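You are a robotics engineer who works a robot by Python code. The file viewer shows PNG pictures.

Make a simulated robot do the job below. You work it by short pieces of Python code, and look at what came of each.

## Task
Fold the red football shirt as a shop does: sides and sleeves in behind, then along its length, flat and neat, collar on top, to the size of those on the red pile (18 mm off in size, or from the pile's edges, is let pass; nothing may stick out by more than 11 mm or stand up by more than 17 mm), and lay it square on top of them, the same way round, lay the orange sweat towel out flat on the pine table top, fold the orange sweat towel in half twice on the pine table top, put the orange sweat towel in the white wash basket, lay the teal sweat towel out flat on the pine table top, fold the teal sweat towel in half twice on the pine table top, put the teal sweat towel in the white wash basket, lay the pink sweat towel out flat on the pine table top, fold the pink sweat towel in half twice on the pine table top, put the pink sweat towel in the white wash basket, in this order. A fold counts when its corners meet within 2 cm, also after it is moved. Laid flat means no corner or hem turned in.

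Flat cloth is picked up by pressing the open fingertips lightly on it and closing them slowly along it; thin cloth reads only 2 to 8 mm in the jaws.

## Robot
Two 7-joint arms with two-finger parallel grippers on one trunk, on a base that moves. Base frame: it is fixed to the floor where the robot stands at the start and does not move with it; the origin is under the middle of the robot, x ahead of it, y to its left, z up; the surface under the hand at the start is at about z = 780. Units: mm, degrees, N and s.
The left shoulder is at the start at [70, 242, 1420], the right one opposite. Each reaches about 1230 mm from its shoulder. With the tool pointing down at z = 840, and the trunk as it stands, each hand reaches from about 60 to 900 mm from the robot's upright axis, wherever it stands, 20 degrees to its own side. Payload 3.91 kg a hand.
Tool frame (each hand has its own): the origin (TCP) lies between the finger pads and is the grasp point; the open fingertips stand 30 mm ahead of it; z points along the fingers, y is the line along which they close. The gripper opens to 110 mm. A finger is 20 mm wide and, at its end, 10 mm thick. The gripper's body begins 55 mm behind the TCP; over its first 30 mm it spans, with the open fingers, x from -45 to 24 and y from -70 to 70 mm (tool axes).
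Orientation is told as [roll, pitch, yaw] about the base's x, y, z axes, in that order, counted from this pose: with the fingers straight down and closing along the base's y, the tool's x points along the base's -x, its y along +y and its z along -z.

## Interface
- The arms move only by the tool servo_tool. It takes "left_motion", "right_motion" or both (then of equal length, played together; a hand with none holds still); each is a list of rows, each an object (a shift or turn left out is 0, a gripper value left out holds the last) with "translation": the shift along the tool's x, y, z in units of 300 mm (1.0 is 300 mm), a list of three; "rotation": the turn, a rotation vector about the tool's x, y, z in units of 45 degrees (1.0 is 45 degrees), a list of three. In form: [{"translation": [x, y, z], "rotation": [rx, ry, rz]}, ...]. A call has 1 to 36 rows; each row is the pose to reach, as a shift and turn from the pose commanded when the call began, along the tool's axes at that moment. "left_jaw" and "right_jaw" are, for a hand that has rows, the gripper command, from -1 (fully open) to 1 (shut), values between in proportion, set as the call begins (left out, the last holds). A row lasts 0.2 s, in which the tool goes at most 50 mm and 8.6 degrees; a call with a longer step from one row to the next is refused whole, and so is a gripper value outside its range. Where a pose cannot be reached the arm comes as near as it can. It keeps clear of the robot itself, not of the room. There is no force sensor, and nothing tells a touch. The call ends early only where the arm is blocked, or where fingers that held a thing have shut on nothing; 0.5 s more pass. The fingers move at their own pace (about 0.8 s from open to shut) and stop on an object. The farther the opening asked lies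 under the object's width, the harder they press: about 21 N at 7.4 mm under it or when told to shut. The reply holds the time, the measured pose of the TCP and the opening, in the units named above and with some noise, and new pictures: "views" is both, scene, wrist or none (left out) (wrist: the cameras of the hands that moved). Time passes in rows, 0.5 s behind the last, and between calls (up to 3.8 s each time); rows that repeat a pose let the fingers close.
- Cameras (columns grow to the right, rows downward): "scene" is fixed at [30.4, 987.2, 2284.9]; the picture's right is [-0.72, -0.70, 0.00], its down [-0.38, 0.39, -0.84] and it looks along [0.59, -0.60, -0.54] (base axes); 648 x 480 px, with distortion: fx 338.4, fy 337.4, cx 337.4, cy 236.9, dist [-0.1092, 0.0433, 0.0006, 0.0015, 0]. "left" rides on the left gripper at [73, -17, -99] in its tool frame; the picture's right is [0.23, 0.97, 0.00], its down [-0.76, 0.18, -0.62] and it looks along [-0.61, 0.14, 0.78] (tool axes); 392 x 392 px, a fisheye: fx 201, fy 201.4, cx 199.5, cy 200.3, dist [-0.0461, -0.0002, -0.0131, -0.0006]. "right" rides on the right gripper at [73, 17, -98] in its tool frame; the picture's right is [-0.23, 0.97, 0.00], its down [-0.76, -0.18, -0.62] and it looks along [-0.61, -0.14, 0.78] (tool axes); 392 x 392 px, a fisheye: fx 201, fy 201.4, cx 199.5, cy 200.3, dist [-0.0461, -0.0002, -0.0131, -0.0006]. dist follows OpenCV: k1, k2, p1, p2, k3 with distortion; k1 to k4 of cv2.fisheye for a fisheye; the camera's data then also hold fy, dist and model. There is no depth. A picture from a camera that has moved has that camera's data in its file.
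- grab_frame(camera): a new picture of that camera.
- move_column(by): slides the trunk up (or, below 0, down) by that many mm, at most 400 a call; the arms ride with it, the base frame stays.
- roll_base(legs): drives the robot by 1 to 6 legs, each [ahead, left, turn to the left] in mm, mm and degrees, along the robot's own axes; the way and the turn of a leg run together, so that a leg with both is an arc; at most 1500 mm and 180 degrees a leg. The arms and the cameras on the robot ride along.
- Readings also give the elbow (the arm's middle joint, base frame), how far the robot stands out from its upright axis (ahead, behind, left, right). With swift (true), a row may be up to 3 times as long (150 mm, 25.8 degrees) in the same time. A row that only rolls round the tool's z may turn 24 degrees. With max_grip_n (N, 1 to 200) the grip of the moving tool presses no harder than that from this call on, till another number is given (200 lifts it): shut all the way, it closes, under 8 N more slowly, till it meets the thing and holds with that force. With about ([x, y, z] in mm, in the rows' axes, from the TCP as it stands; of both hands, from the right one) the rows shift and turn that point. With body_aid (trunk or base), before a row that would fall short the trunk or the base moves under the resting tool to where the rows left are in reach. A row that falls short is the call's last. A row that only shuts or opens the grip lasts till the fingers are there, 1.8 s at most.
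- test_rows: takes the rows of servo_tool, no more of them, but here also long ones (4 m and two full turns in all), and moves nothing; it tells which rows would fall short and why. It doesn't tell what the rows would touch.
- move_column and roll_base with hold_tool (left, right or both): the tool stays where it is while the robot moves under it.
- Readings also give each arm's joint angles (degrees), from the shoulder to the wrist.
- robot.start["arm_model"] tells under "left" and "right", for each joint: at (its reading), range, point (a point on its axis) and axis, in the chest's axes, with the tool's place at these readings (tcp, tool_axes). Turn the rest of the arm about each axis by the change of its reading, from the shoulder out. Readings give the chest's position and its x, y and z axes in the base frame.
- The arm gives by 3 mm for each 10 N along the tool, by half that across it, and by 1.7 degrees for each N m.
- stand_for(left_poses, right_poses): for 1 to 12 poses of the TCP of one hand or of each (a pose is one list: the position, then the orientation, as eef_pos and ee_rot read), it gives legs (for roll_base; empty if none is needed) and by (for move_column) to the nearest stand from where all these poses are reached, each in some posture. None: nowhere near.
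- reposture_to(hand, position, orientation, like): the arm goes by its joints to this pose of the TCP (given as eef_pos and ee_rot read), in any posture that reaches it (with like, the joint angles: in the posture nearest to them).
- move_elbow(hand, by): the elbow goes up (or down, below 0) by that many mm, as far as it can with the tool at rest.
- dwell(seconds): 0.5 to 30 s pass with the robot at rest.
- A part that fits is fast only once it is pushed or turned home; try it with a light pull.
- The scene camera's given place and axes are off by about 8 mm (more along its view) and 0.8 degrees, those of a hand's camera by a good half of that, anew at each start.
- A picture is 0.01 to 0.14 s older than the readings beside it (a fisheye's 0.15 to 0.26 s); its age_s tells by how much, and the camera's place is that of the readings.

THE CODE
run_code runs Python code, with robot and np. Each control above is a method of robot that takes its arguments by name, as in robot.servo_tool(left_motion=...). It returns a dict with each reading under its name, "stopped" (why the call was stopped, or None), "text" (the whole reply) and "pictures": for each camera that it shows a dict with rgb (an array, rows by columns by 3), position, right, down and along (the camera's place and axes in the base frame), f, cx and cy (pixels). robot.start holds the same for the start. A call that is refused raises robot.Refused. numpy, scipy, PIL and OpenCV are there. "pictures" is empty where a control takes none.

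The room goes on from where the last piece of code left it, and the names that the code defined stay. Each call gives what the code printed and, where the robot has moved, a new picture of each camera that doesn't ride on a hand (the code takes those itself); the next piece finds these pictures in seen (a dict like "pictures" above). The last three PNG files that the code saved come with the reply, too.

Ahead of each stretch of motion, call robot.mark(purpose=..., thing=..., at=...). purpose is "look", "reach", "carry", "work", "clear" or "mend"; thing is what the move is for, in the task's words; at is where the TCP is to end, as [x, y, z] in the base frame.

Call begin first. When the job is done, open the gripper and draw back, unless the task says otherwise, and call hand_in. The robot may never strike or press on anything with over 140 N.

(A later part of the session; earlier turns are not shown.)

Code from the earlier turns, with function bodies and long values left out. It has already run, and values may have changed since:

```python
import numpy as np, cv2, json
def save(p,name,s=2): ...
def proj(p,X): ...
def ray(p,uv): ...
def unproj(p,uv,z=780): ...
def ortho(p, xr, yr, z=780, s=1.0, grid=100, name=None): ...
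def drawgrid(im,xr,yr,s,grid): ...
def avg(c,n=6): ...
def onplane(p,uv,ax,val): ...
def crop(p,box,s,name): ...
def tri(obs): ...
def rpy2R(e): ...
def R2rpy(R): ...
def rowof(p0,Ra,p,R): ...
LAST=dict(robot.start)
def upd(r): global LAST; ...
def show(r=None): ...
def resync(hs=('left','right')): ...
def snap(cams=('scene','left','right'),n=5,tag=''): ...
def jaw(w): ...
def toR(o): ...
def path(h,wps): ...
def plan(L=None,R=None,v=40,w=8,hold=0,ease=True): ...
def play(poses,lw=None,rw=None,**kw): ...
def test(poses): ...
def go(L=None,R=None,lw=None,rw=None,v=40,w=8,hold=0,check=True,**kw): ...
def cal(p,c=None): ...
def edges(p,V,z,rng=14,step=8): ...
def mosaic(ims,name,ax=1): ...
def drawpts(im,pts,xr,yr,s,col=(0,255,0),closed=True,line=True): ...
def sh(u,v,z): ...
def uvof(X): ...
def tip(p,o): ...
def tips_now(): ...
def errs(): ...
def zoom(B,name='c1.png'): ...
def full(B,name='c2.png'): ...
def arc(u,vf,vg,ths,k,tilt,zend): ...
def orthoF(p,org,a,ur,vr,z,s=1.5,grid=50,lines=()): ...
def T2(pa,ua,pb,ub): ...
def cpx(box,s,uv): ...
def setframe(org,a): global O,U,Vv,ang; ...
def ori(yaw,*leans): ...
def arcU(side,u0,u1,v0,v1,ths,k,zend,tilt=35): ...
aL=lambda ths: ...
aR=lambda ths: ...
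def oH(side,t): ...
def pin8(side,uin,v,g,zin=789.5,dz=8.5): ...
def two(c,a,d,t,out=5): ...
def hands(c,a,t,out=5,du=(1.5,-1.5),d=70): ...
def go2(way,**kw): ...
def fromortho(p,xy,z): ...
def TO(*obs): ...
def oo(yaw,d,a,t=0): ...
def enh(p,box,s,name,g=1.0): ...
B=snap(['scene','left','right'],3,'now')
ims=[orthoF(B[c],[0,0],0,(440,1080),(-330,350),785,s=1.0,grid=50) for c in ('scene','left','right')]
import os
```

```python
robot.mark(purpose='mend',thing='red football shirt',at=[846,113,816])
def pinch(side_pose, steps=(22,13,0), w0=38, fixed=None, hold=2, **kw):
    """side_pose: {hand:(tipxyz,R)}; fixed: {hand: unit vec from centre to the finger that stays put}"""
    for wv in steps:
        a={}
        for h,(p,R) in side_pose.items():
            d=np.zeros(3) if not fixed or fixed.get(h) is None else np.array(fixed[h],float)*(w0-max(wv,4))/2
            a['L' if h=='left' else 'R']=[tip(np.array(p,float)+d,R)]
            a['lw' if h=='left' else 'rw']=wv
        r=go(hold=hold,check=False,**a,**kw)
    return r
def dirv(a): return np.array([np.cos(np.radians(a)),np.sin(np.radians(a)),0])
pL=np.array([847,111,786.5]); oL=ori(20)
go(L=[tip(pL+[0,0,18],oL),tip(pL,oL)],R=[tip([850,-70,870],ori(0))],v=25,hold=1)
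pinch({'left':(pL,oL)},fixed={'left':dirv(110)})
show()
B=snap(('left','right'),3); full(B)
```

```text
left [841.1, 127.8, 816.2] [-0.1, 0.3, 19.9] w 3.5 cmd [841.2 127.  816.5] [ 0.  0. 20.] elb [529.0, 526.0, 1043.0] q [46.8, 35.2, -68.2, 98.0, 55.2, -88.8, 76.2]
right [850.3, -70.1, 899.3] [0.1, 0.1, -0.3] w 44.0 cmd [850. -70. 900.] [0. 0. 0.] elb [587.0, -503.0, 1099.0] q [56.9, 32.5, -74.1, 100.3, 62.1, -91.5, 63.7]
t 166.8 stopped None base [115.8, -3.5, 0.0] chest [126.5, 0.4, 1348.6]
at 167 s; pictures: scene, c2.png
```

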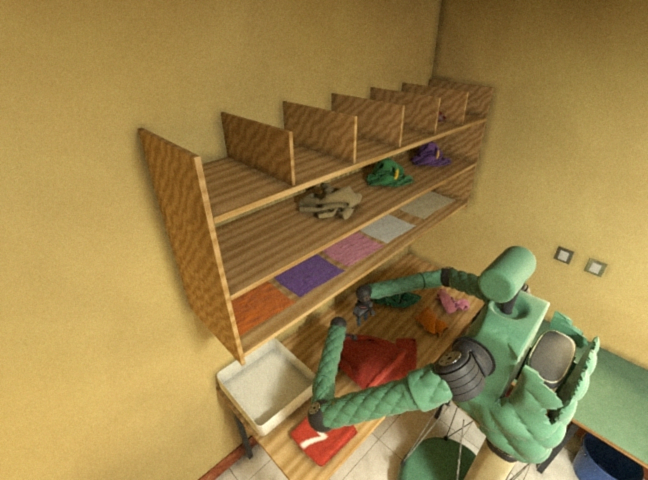

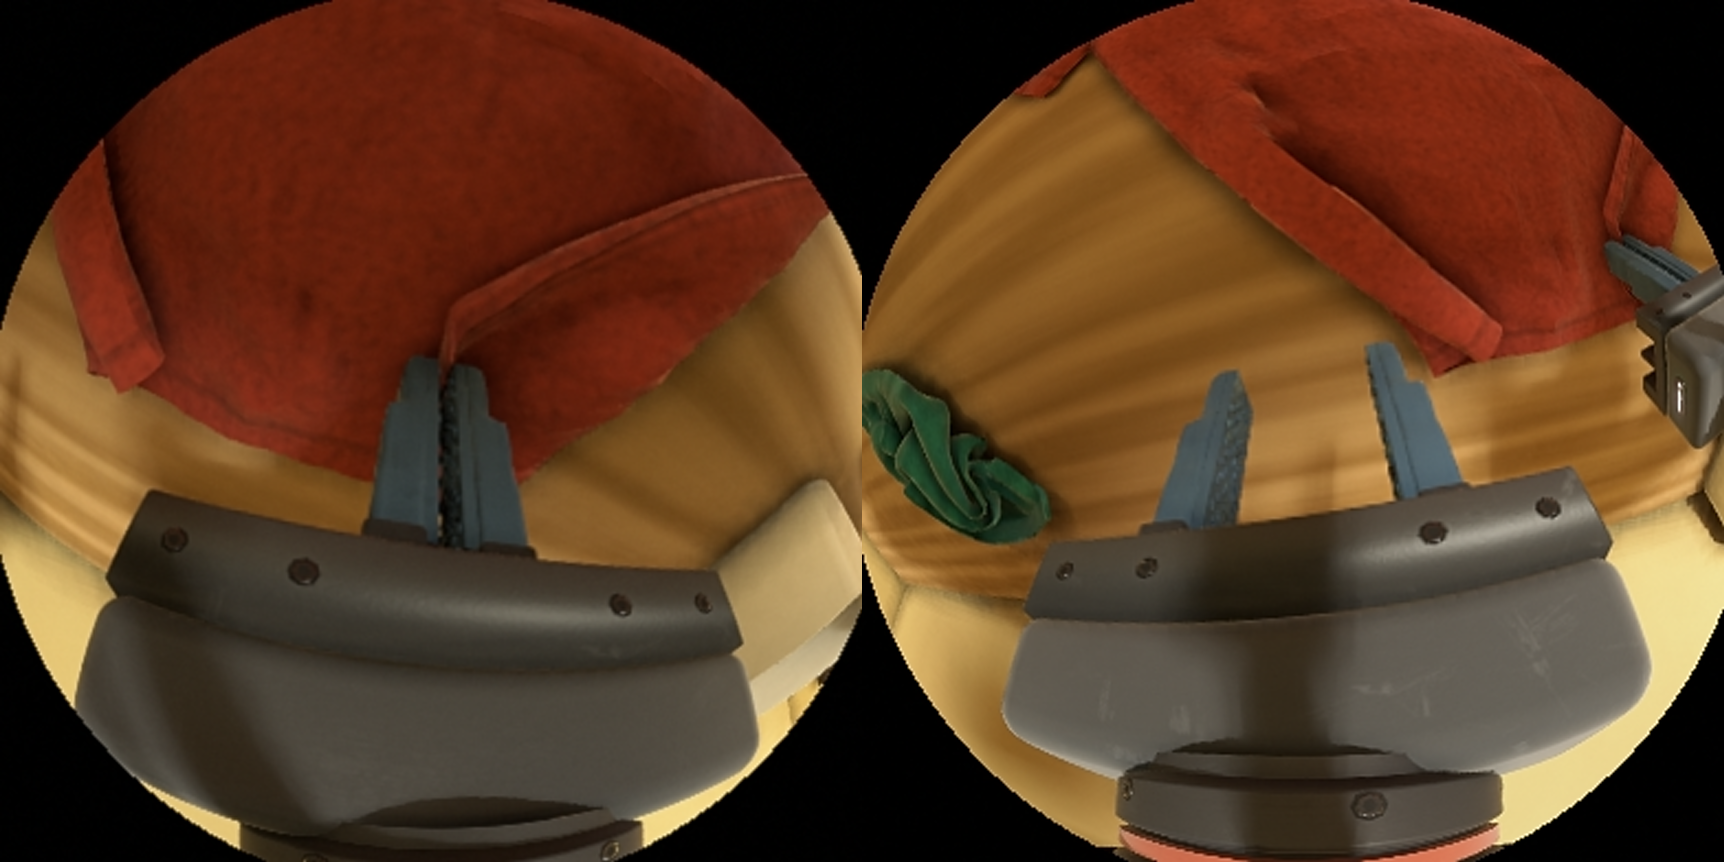

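```python
L=[tip([843,140,815],ori(15)),tip([850,178,835],ori(0)),tip([858,215,820],ori(-15,(70,5))),tip([862,232,793],ori(-25,(65,12)))]
R=[tip([852,-65,868],ori(3)),tip([856,-30,860],ori(10)),tip([862,20,845],ori(17)),tip([866,48,825],ori(20))]
go(L=L,R=R,rw=10,v=28)
show()
B=snap(('left','right'),3); full(B)
mosaic([orthoF(B[c],[0,0],0,(620,1000),(-200,320),788,s=1.6,grid=50) for c in ('left','right')],'c1.png')
```

```text
left [864.5, 237.9, 821.7] [-12.3, -0.3, -25.3] w 3.5 cmd [864.6 237.7 822.3] [-12.   0. -25.] elb [499.0, 599.0, 1091.0] q [48.7, 44.8, -67.7, 93.9, 72.5, -78.9, 18.0]
right [865.9, 48.0, 854.6] [0.1, 0.1, 19.9] w 10.0 cmd [866.  48. 855.] [ 0.  0. 20.] elb [629.0, -399.0, 1084.0] q [58.4, 20.7, -79.3, 89.8, 60.3, -88.2, 46.8]
t 169.5 stopped None base [115.8, -3.4, 0.0] chest [126.8, 2.8, 1349.1]
at 170 s; pictures: scene, c2.png, c1.png
```

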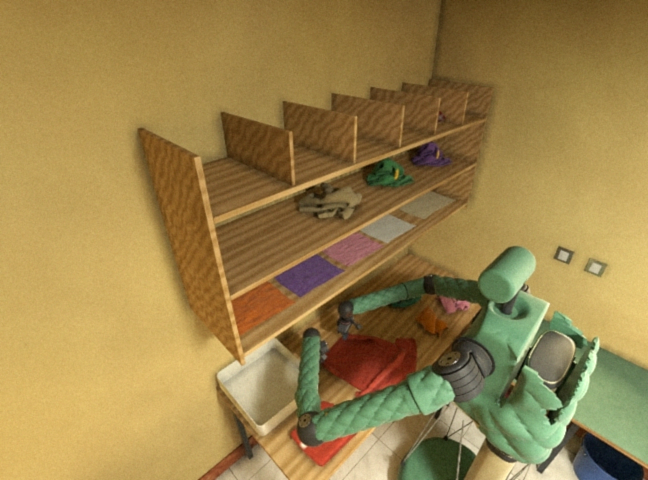

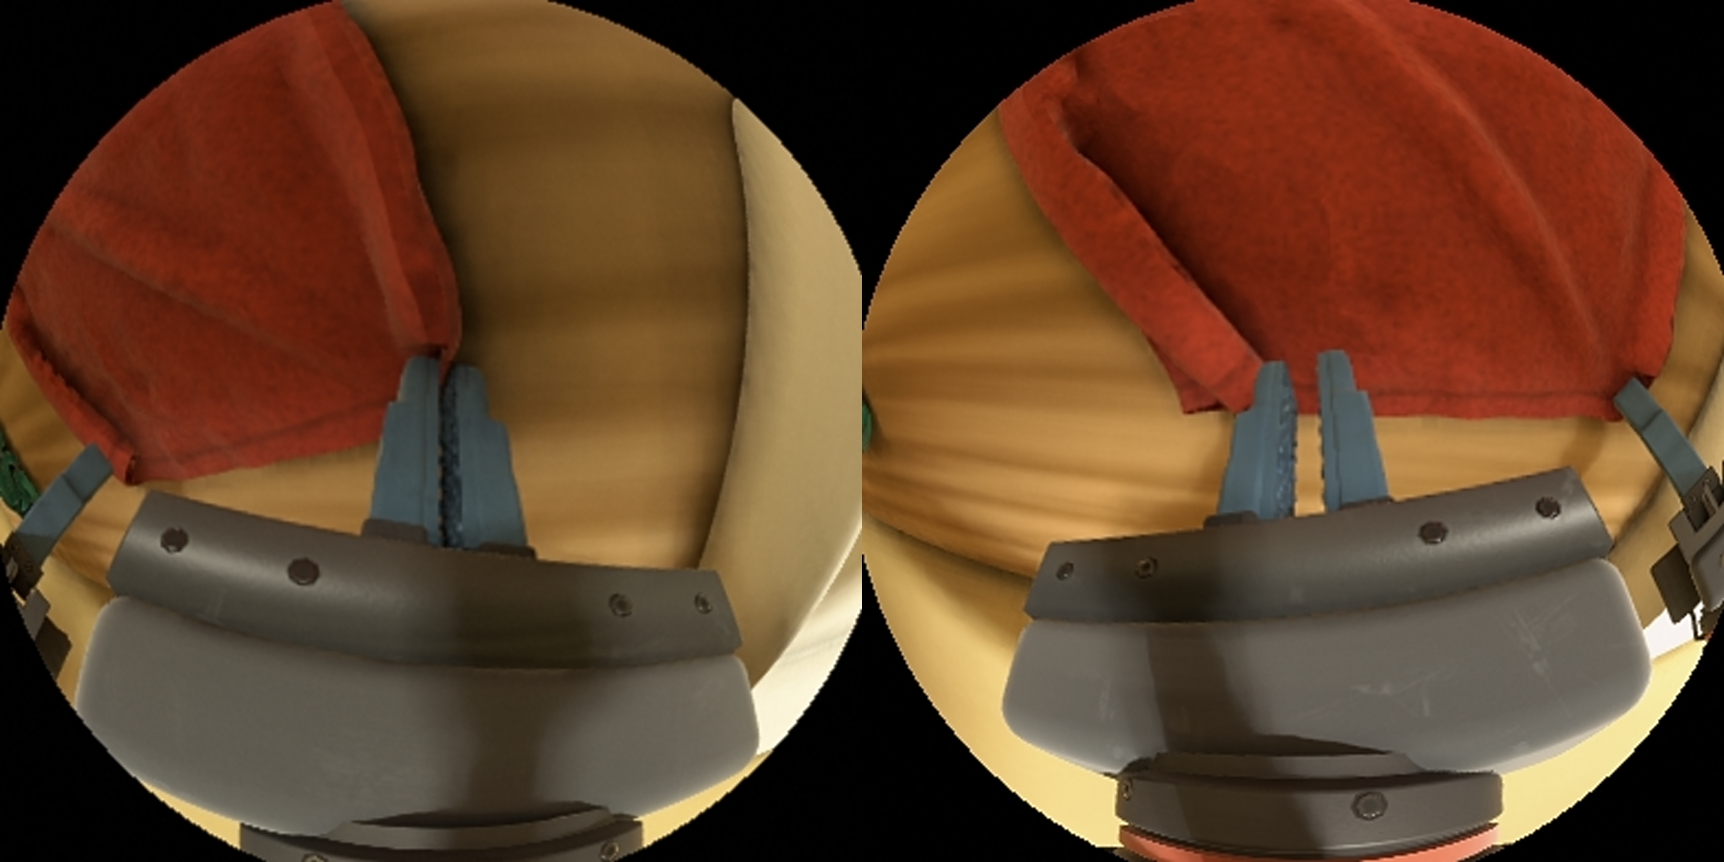

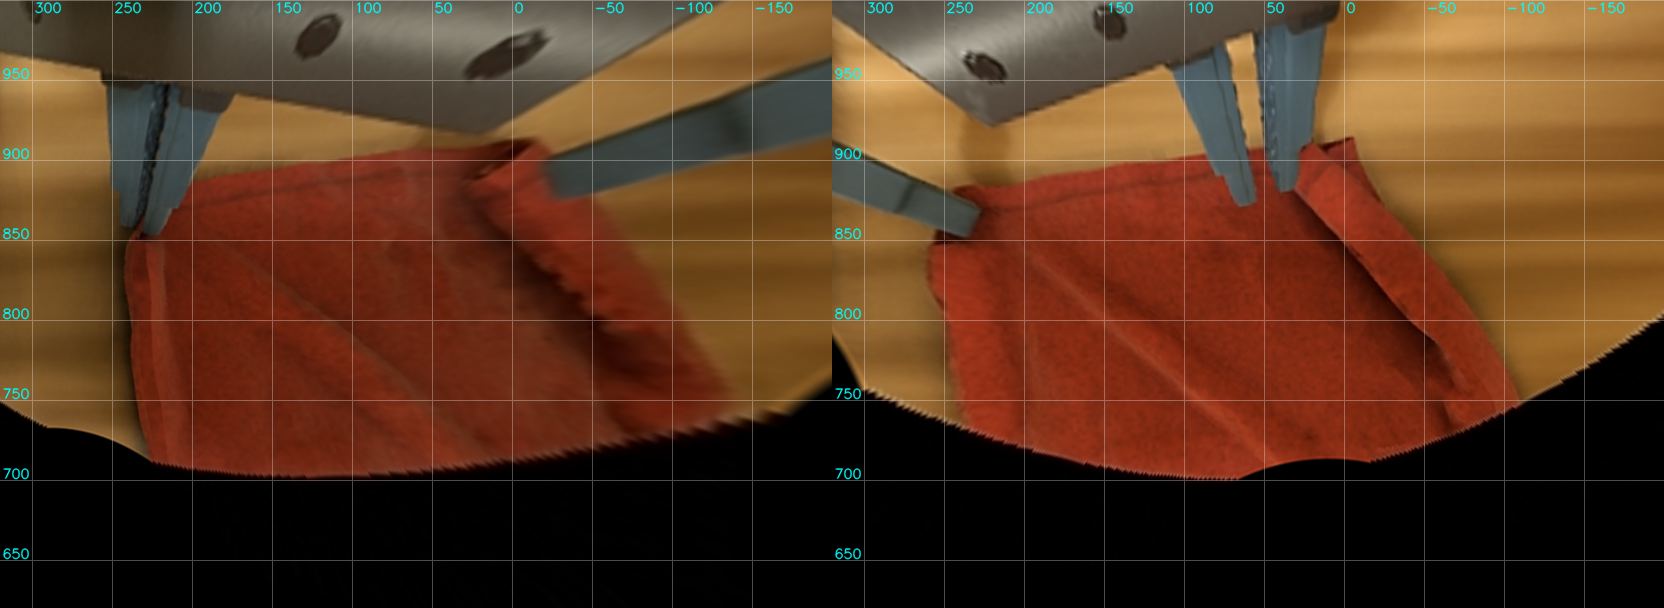

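```python
oS=ori(20,(115,12))
go(R=[tip([868,54,800],oS),tip([870,52,785.5],oS)],v=25)
go(R=[tip([878,0,785],oS),tip([888,-60,784.5],ori(12,(110,8))),tip([896,-105,784],ori(8,(105,0))),tip([897,-122,795],ori(5)),tip([890,-118,835],ori(0))],v=25)
show()
B=snap(('left','right'),3); full(B)
mosaic([orthoF(B[c],[0,0],0,(620,1000),(-200,320),785,s=1.6,grid=50) for c in ('left','right')],'c1.png')
```

```text
left [864.6, 238.0, 821.6] [-12.3, -0.3, -25.3] w 3.5 cmd [864.6 237.7 822.3] [-12.   0. -25.] elb [498.0, 600.0, 1091.0] q [48.6, 44.8, -67.7, 93.8, 72.6, -78.8, 17.8]
right [890.1, -118.2, 863.9] [0.0, 0.0, 0.0] w 10.0 cmd [ 890. -118.  865.] [0. 0. 0.] elb [580.0, -518.0, 1103.0] q [56.9, 34.3, -75.0, 94.1, 62.4, -86.9, 56.9]
t 173.3 stopped None base [115.8, -3.5, 0.0] chest [126.5, 1.3, 1349.0]
at 173 s; pictures: scene, c2.png, c1.png
```

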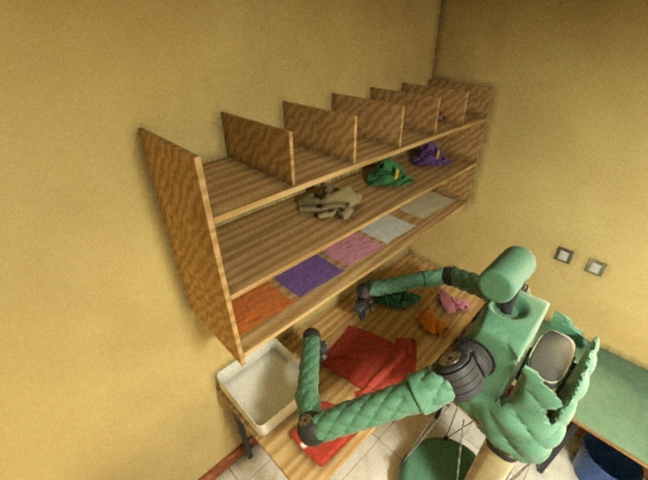

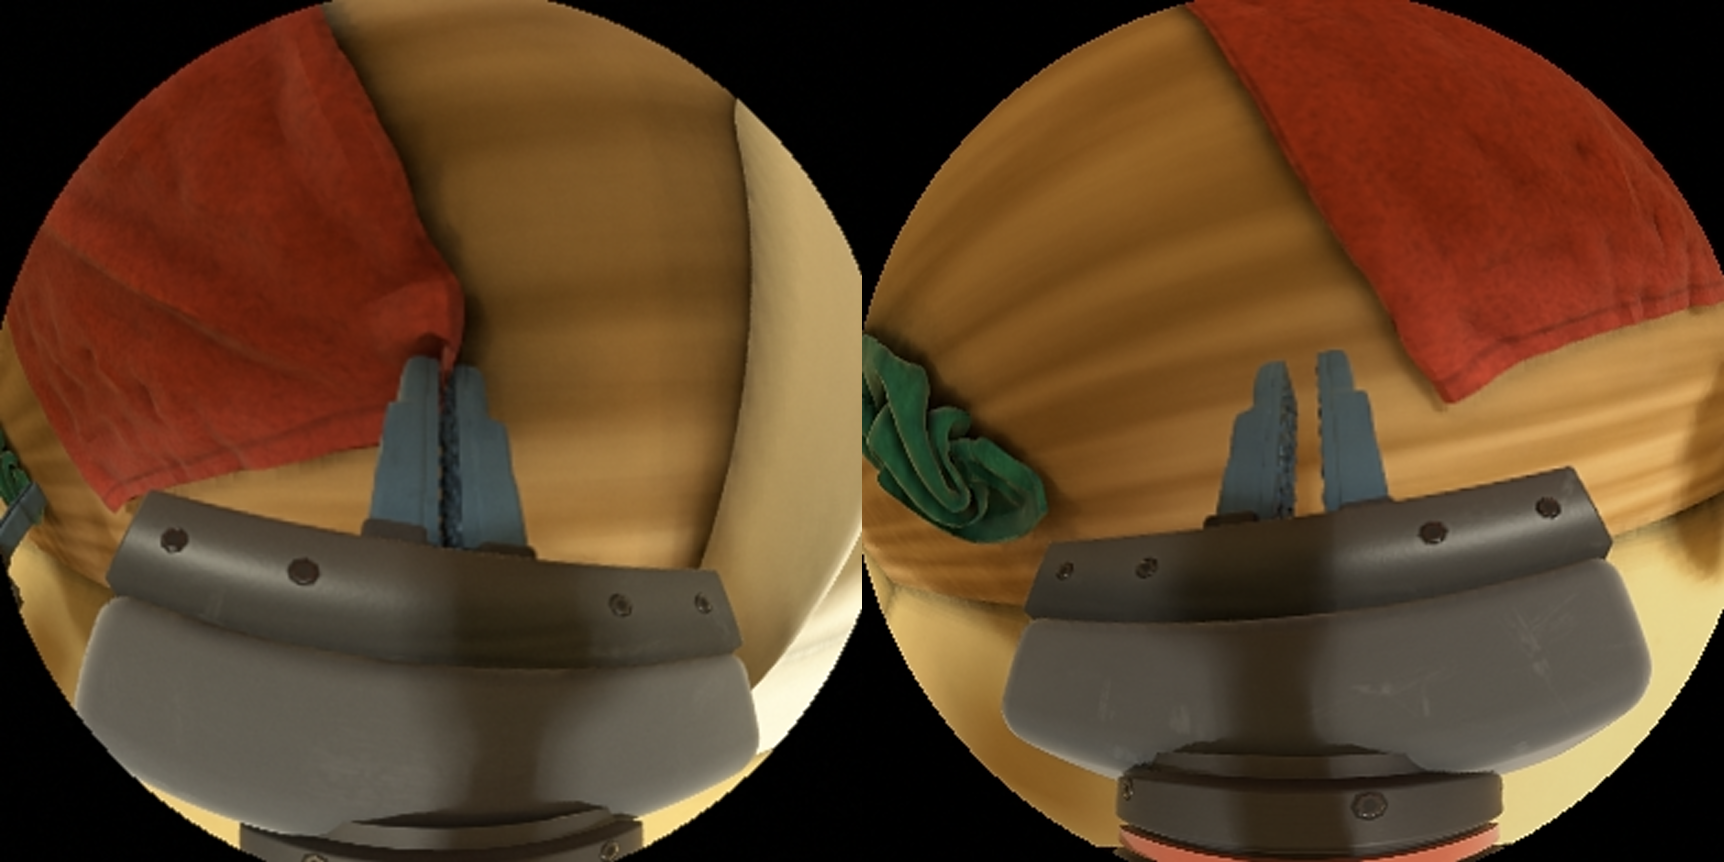

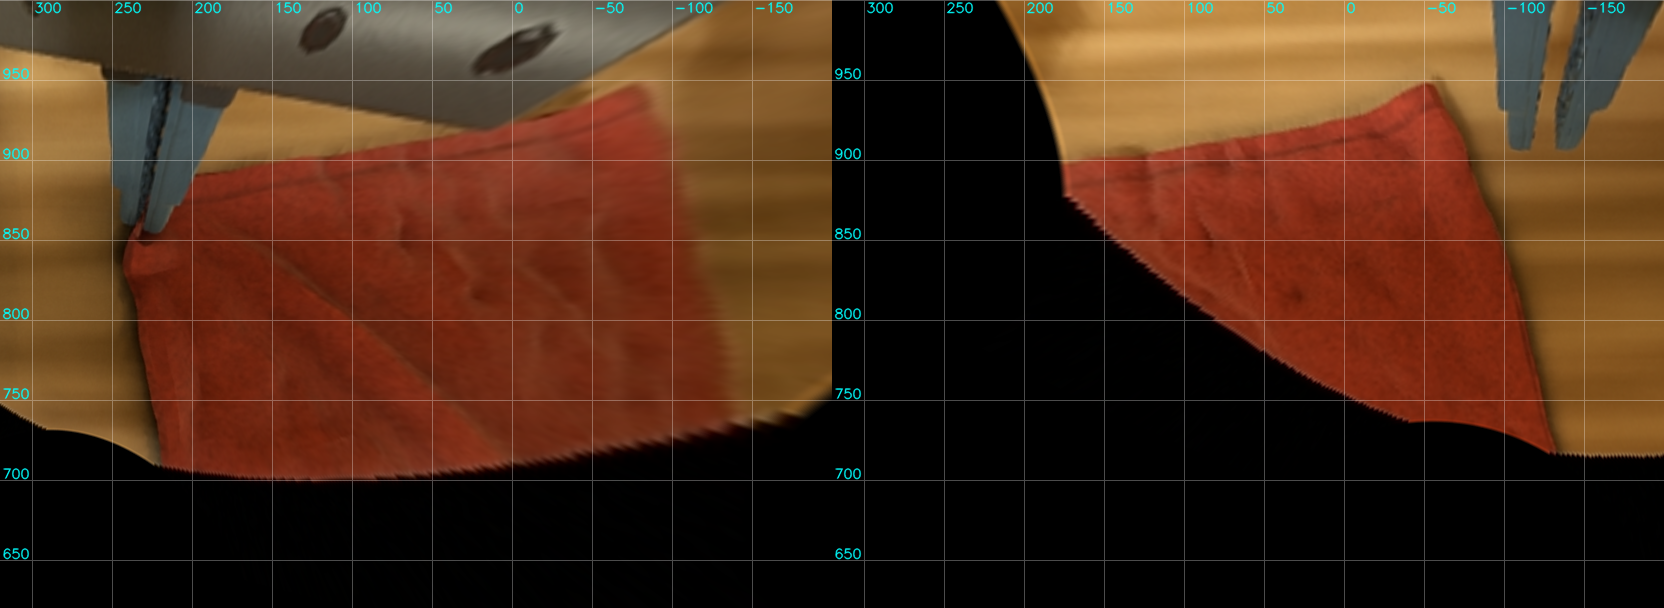

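```python
print(TO((B['left'],(946,-80),785),(B['right'],(947,-54),785)))
enh(B['right'],(200,40,392,220),6,'c3.png',0.8)
```

```text
(array([937.9, -57. , 794.8]), np.float64(1.5))
at 173 s; pictures: c3.png
```

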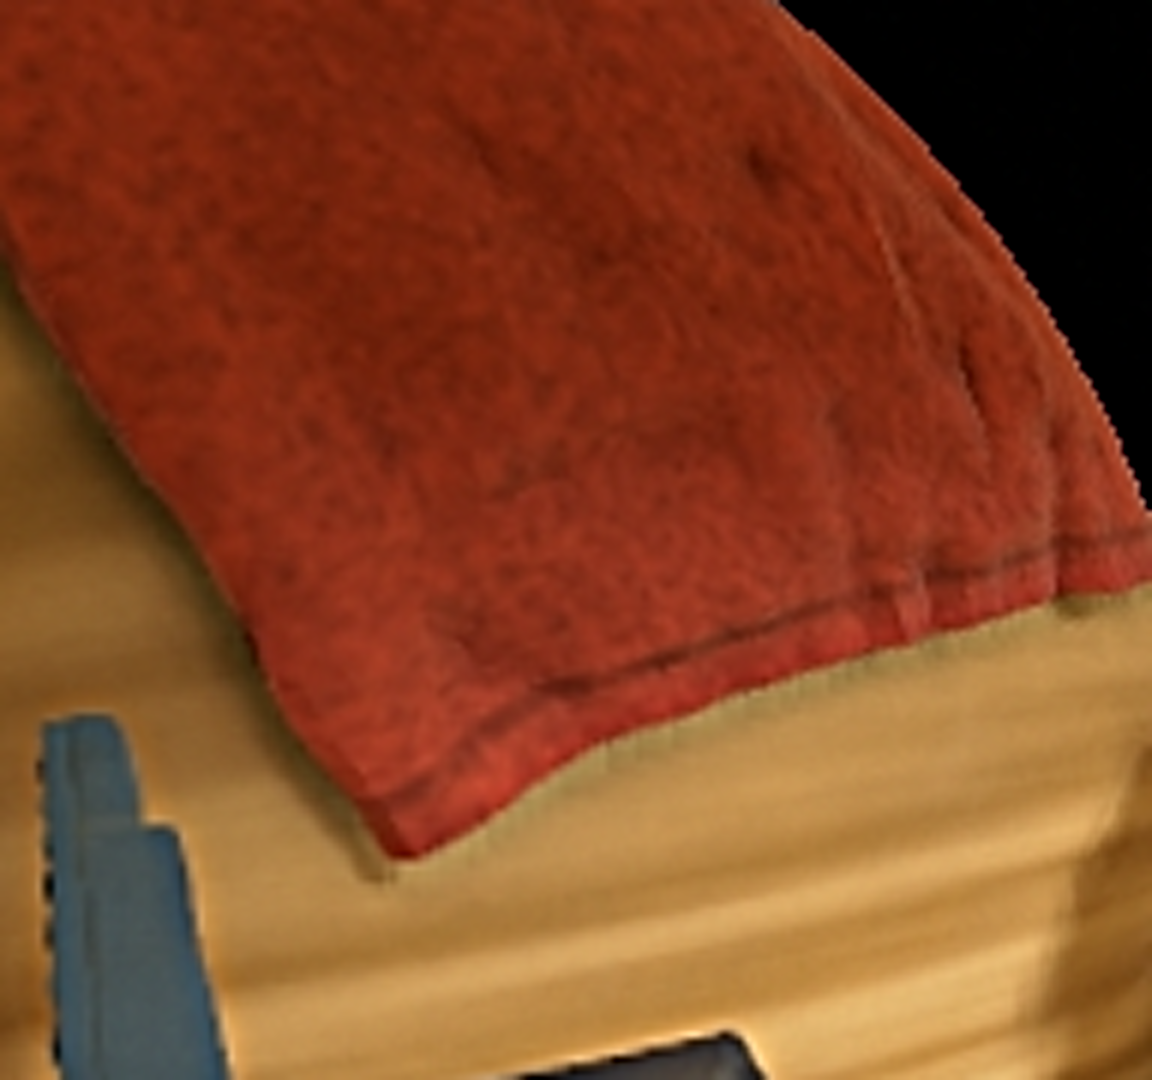

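```python
go(R=[tip([922,-100,815],ori(65))],rw=38,v=30,w=8.4)
show()
B=snap(('left','right'),4); full(B)
enh(B['right'],(90,40,330,230),5,'c3.png',0.8)
```

```text
left [864.6, 238.0, 821.5] [-12.3, -0.3, -25.3] w 3.5 cmd [864.6 237.7 822.3] [-12.   0. -25.] elb [498.0, 600.0, 1091.0] q [48.6, 44.9, -67.7, 93.8, 72.5, -78.8, 17.9]
right [922.3, -99.3, 844.0] [0.0, -0.1, 65.2] w 38.1 cmd [ 922. -100.  845.] [ 0.  0. 65.] elb [613.0, -492.0, 1134.0] q [62.8, 31.4, -83.6, 87.5, 66.7, -80.6, -8.5]
t 175.6 stopped None base [115.8, -3.5, 0.0] chest [127.1, 1.7, 1349.7]
at 176 s; pictures: scene, c2.png, c3.png
```

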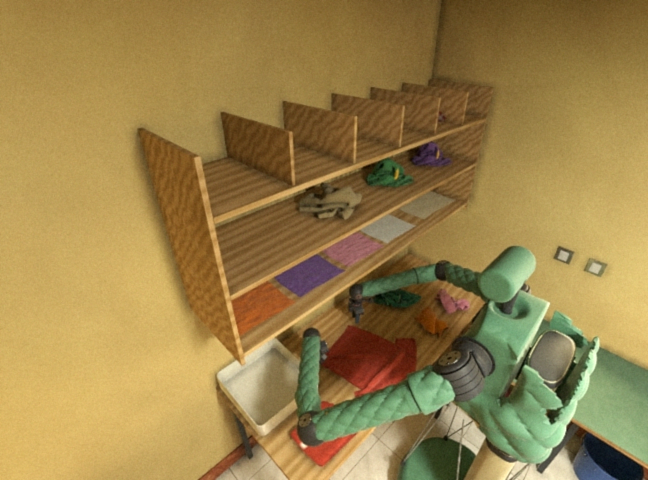

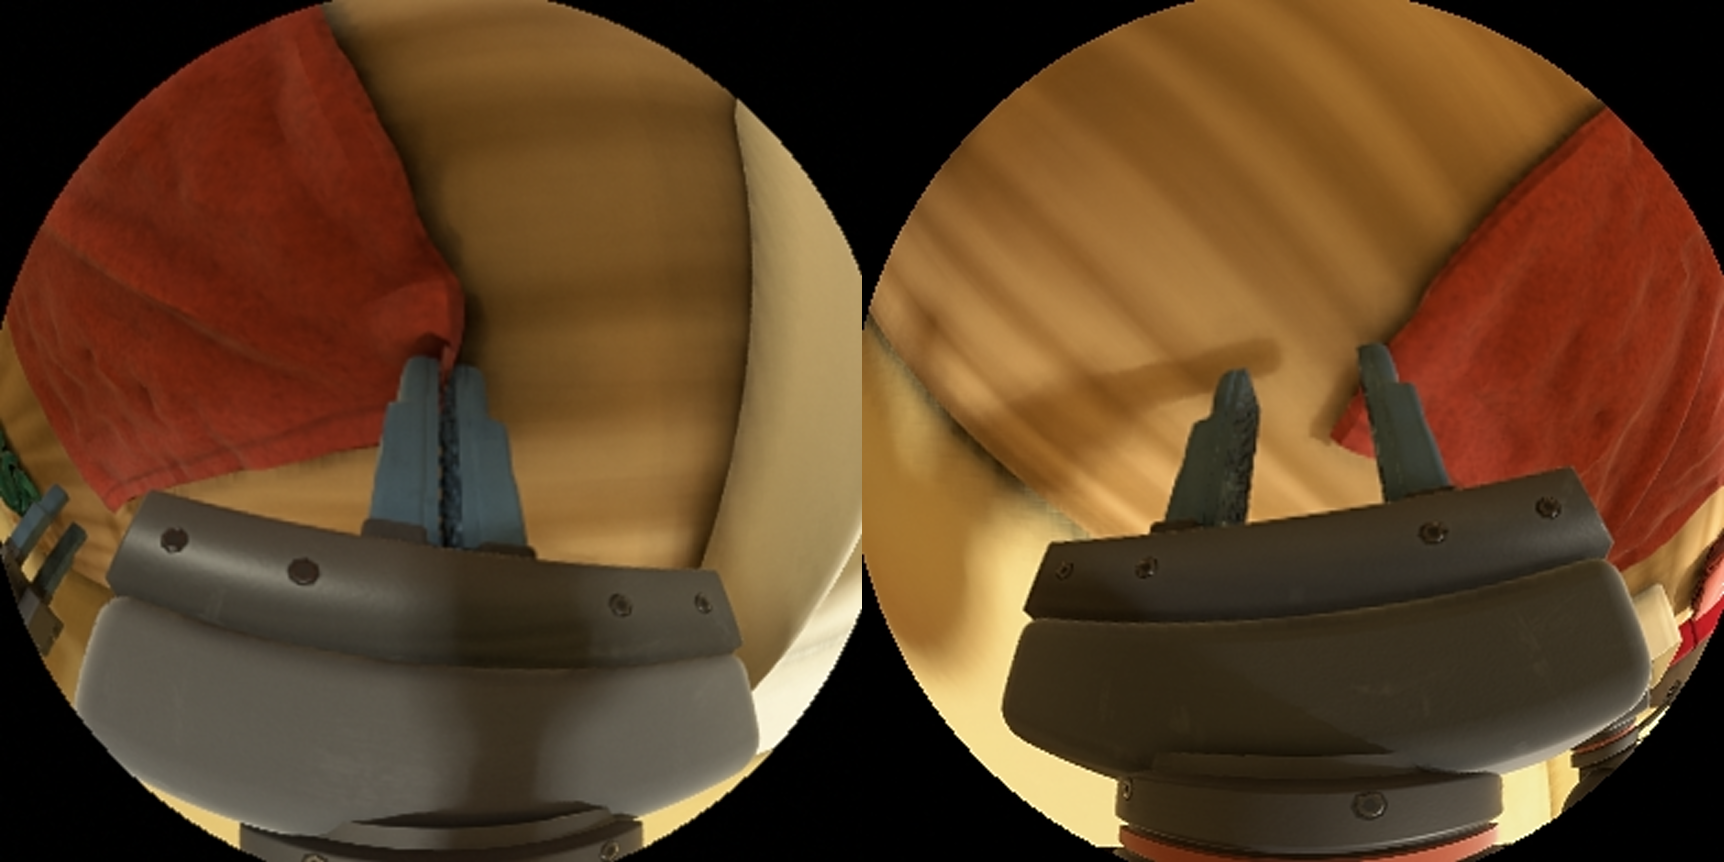

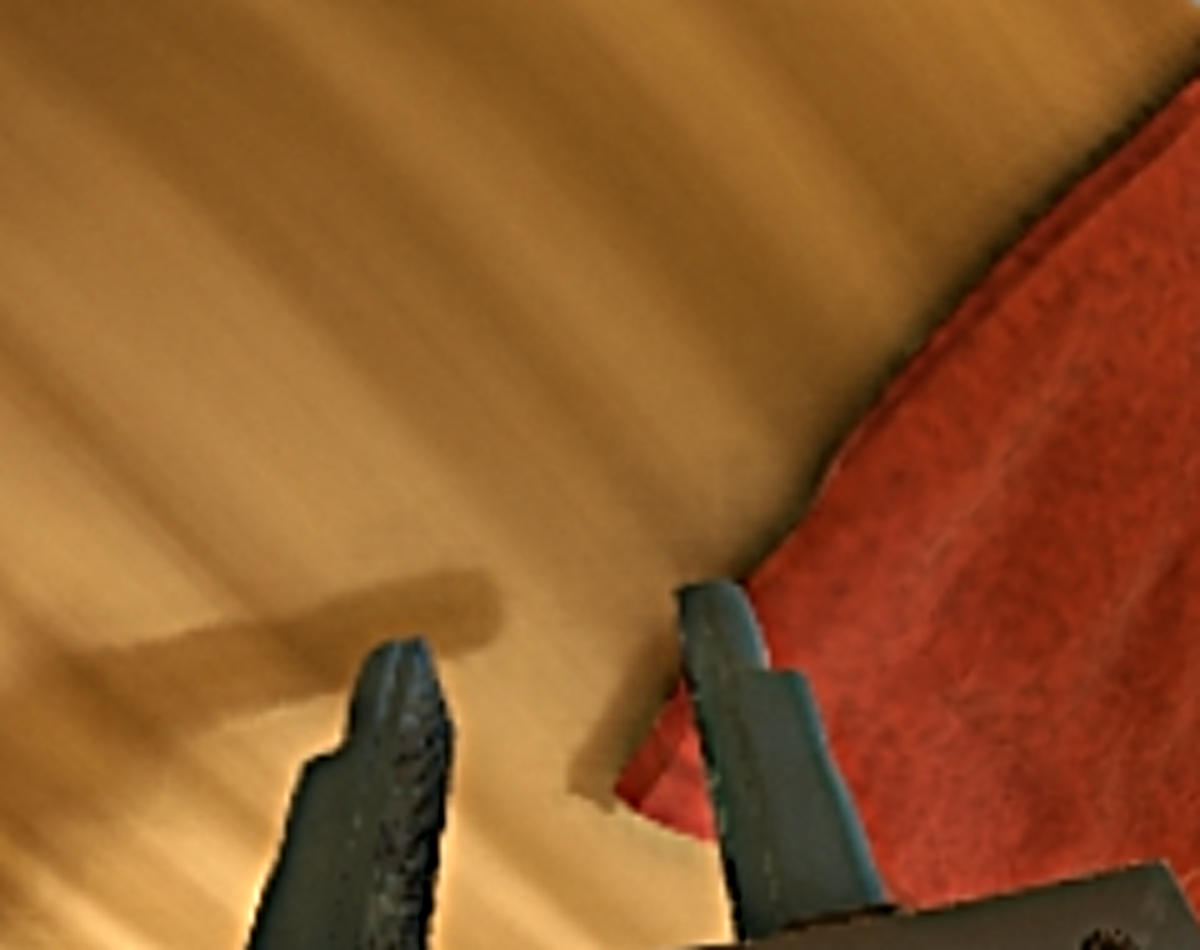

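```python
pR=np.array([906,2,781.]); oR=ori(100)
go(R=[tip([910,-20,812],ori(92)),tip(pR+[0,0,14],oR),tip(pR,oR)],v=28,w=8.4,hold=1)
pinch({'right':(pR,oR)},fixed={'right':dirv(190)})
print(LAST['right_width'])
go(L=[tip([880,215,830],ori(-30,(65,14))),tip([915,190,880],ori(-40,(55,16)))],R=[tip([905,-18,830],ori(98,(0,5))),tip([930,-45,880],ori(93,(0,14)))],v=28)
show()
B=snap(('scene','left','right'),4); full(B)
```

```text
4.6
left [919.5, 197.8, 909.0] [-16.2, -1.4, -39.9] w 3.5 cmd [919.7 196.8 908.8] [-15.9  -1.4 -39.8] elb [554.0, 561.0, 1116.0] q [55.8, 39.6, -65.9, 88.9, 79.9, -87.4, 3.2]
right [937.4, -43.8, 908.6] [14.0, -0.9, 93.0] w 4.6 cmd [937.3 -45.  909.1] [14.  -0.7 92.9] elb [657.0, -430.0, 1167.0] q [68.3, 24.2, -83.2, 79.3, 82.1, -91.7, -38.7]
t 181.3 stopped None base [115.8, -3.5, 0.0] chest [128.3, 1.6, 1349.5]
at 181 s; pictures: scene, c2.png
```

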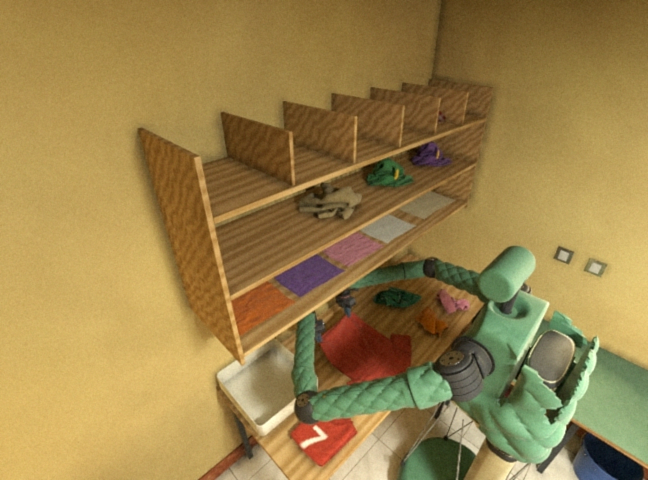

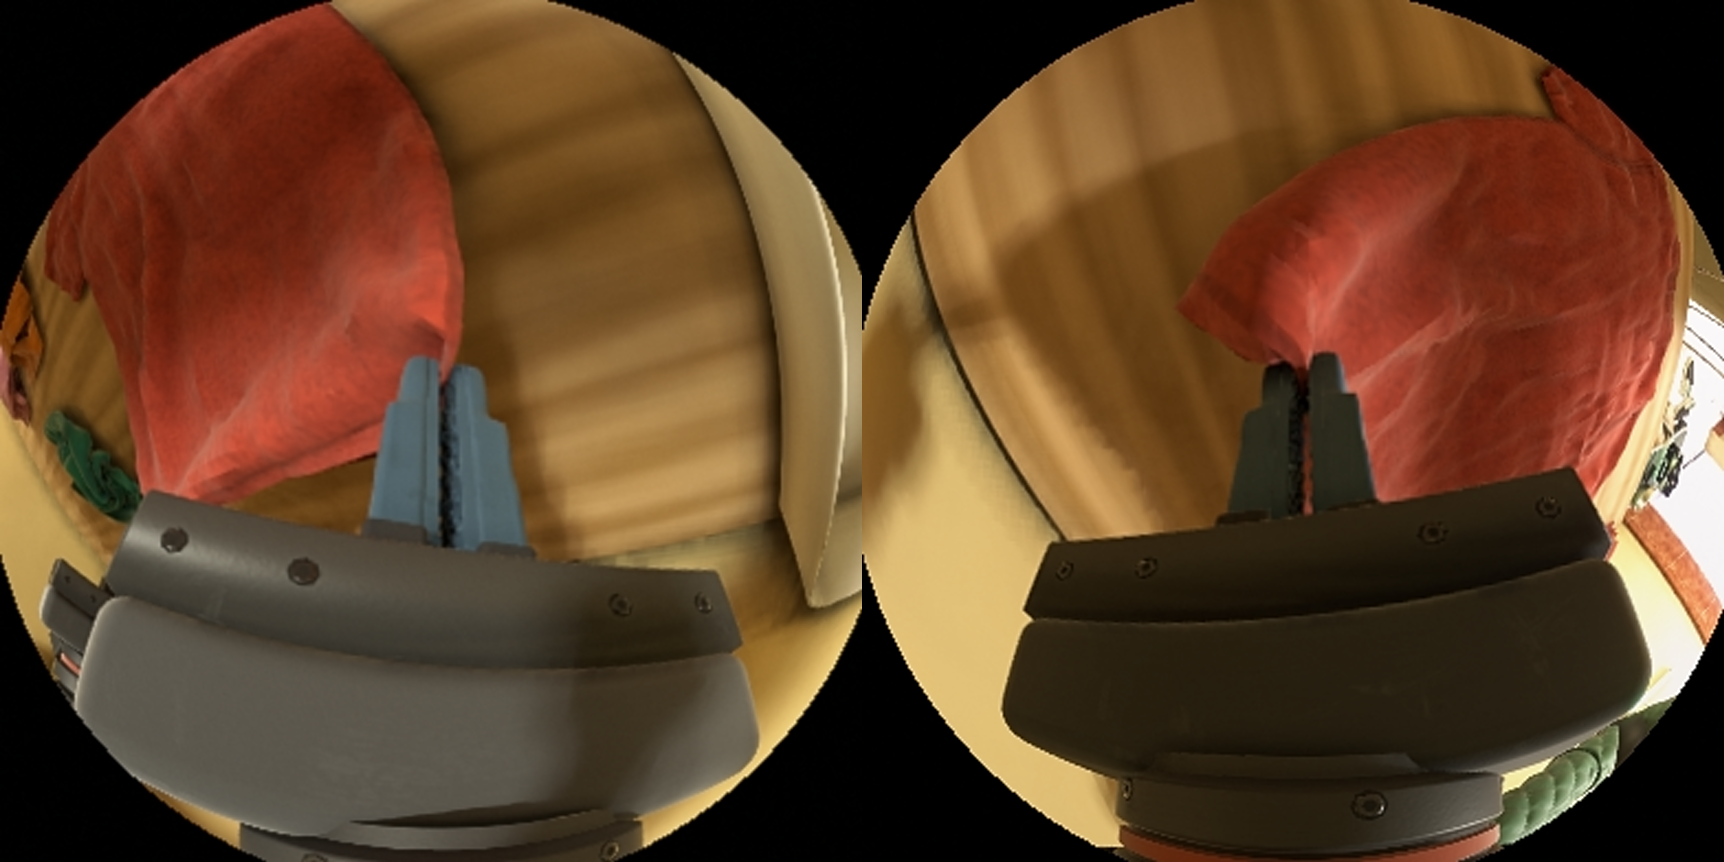

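```python
enh(B['right'],(120,20,392,250),5,'c3.png',1.2)
crop(B['scene'],(290,280,440,410),7,'c1.png')
```

```text
at 181 s; pictures: c3.png, c1.png
```

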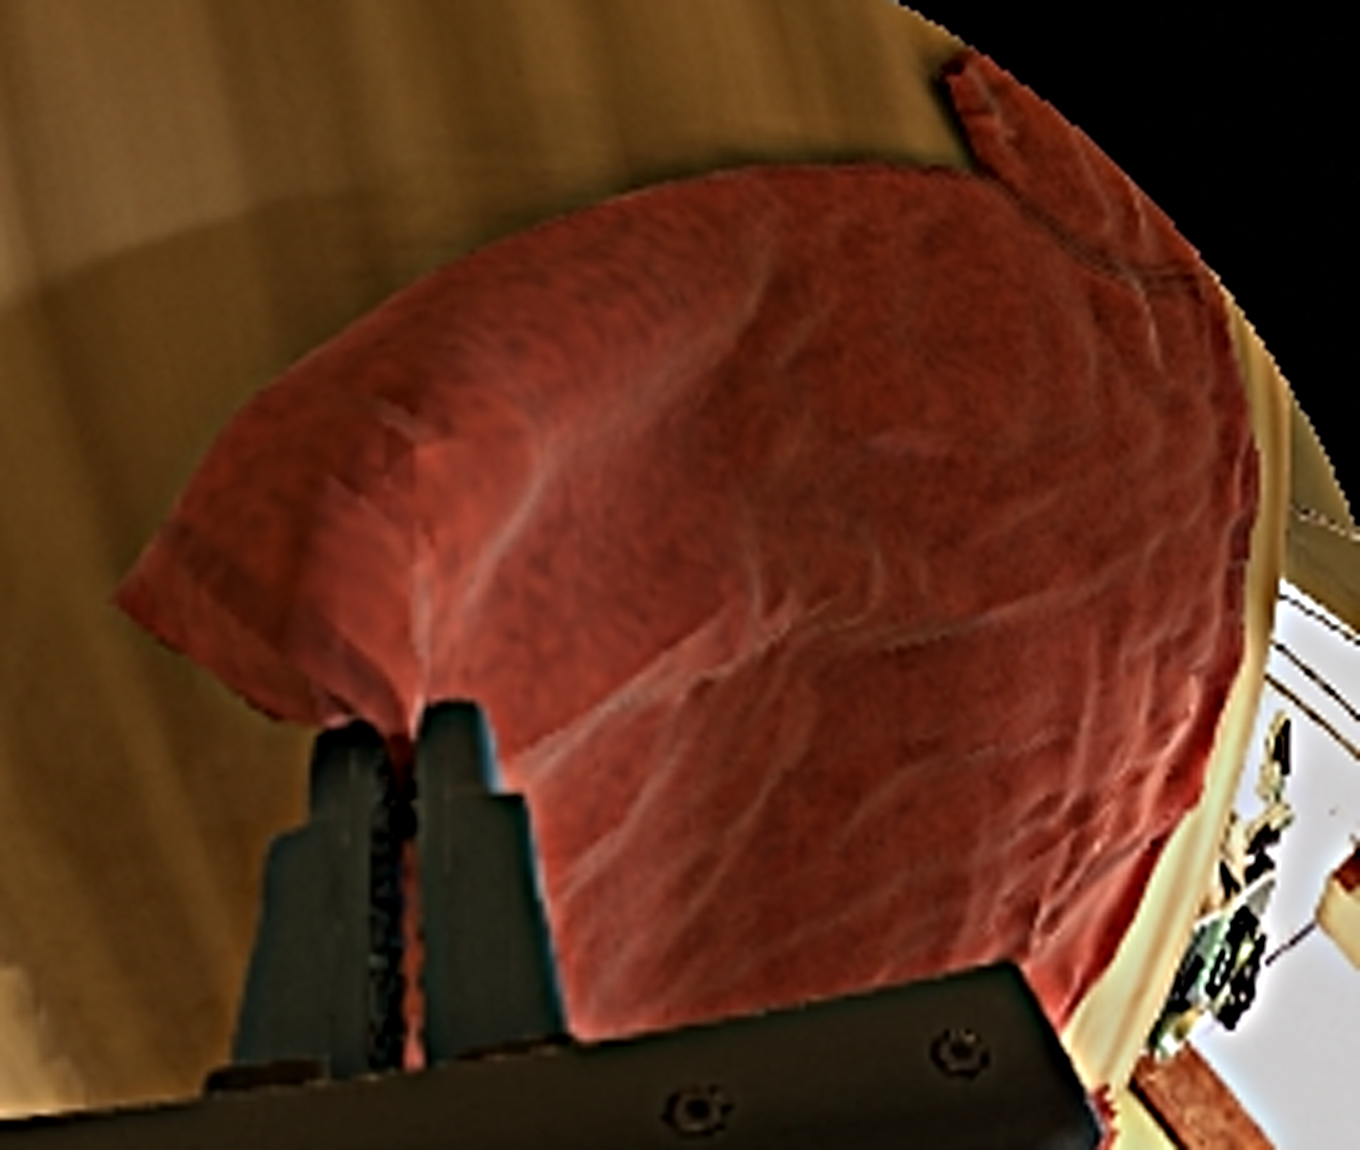

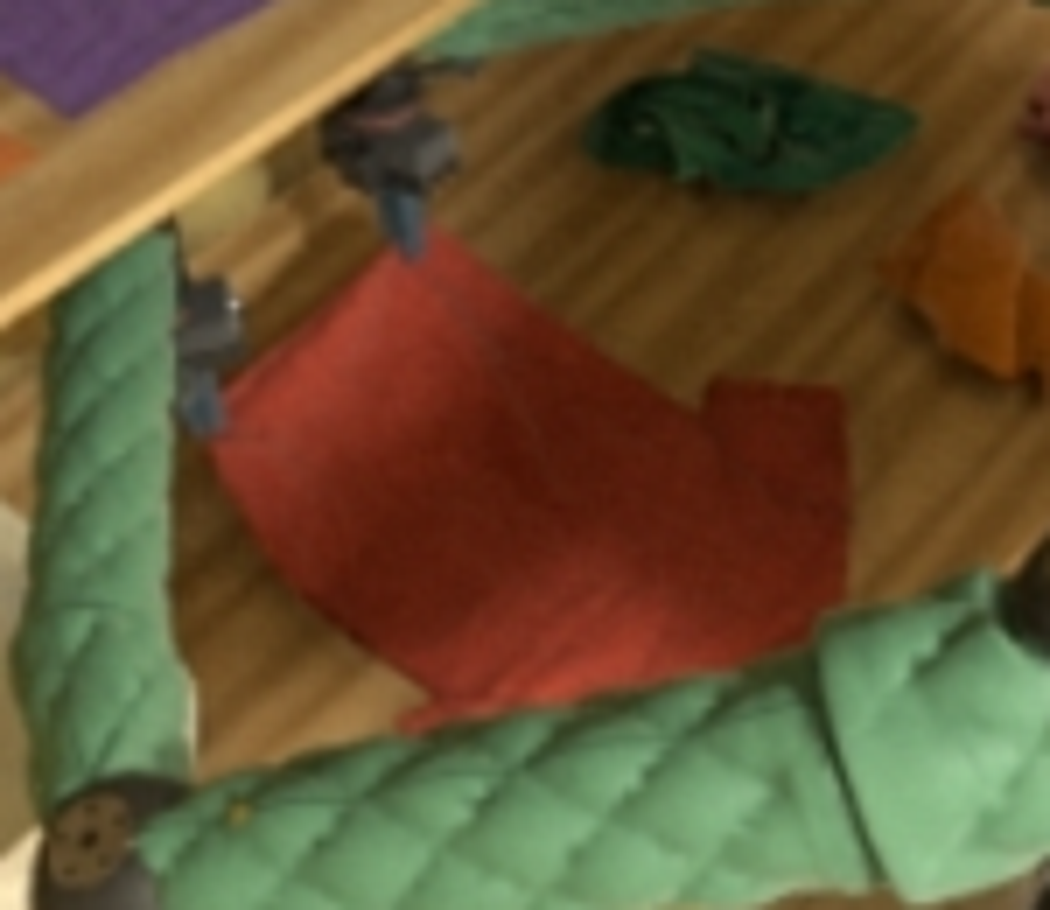

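```python
go(L=[tip([960,192,850],ori(-43,(50,14))),tip([985,194,812],ori(-45,(45,10))),tip([992,196,789],ori(-45,(45,8)))],
   R=[tip([952,-52,850],ori(91,(0,12))),tip([972,-52,812],ori(90,(0,9))),tip([978,-50,788],ori(90,(0,7)))],v=25)
show()
B=snap(('scene','left','right'),4); full(B)
mosaic([orthoF(B[c],[0,0],0,(440,1080),(-330,350),785,s=1.0,grid=50) for c in ('scene','left','right')],'c1.png')
```

```text
left [994.1, 199.1, 818.4] [-8.3, -0.1, -45.1] w 3.5 cmd [995.  199.  818.7] [ -8.   0. -45.] elb [593.0, 494.0, 1101.0] q [57.2, 31.4, -71.0, 72.2, 71.4, -82.8, -8.2]
right [981.5, -49.5, 817.4] [6.8, 0.0, 90.1] w 4.6 cmd [981.7 -50.  817.8] [ 7.  0. 90.] elb [654.0, -400.0, 1134.0] q [65.0, 20.9, -85.4, 69.7, 74.2, -81.8, -40.9]
t 183.3 stopped None base [115.8, -3.5, 0.0] chest [128.5, 1.4, 1350.0]
at 183 s; pictures: scene, c2.png
```

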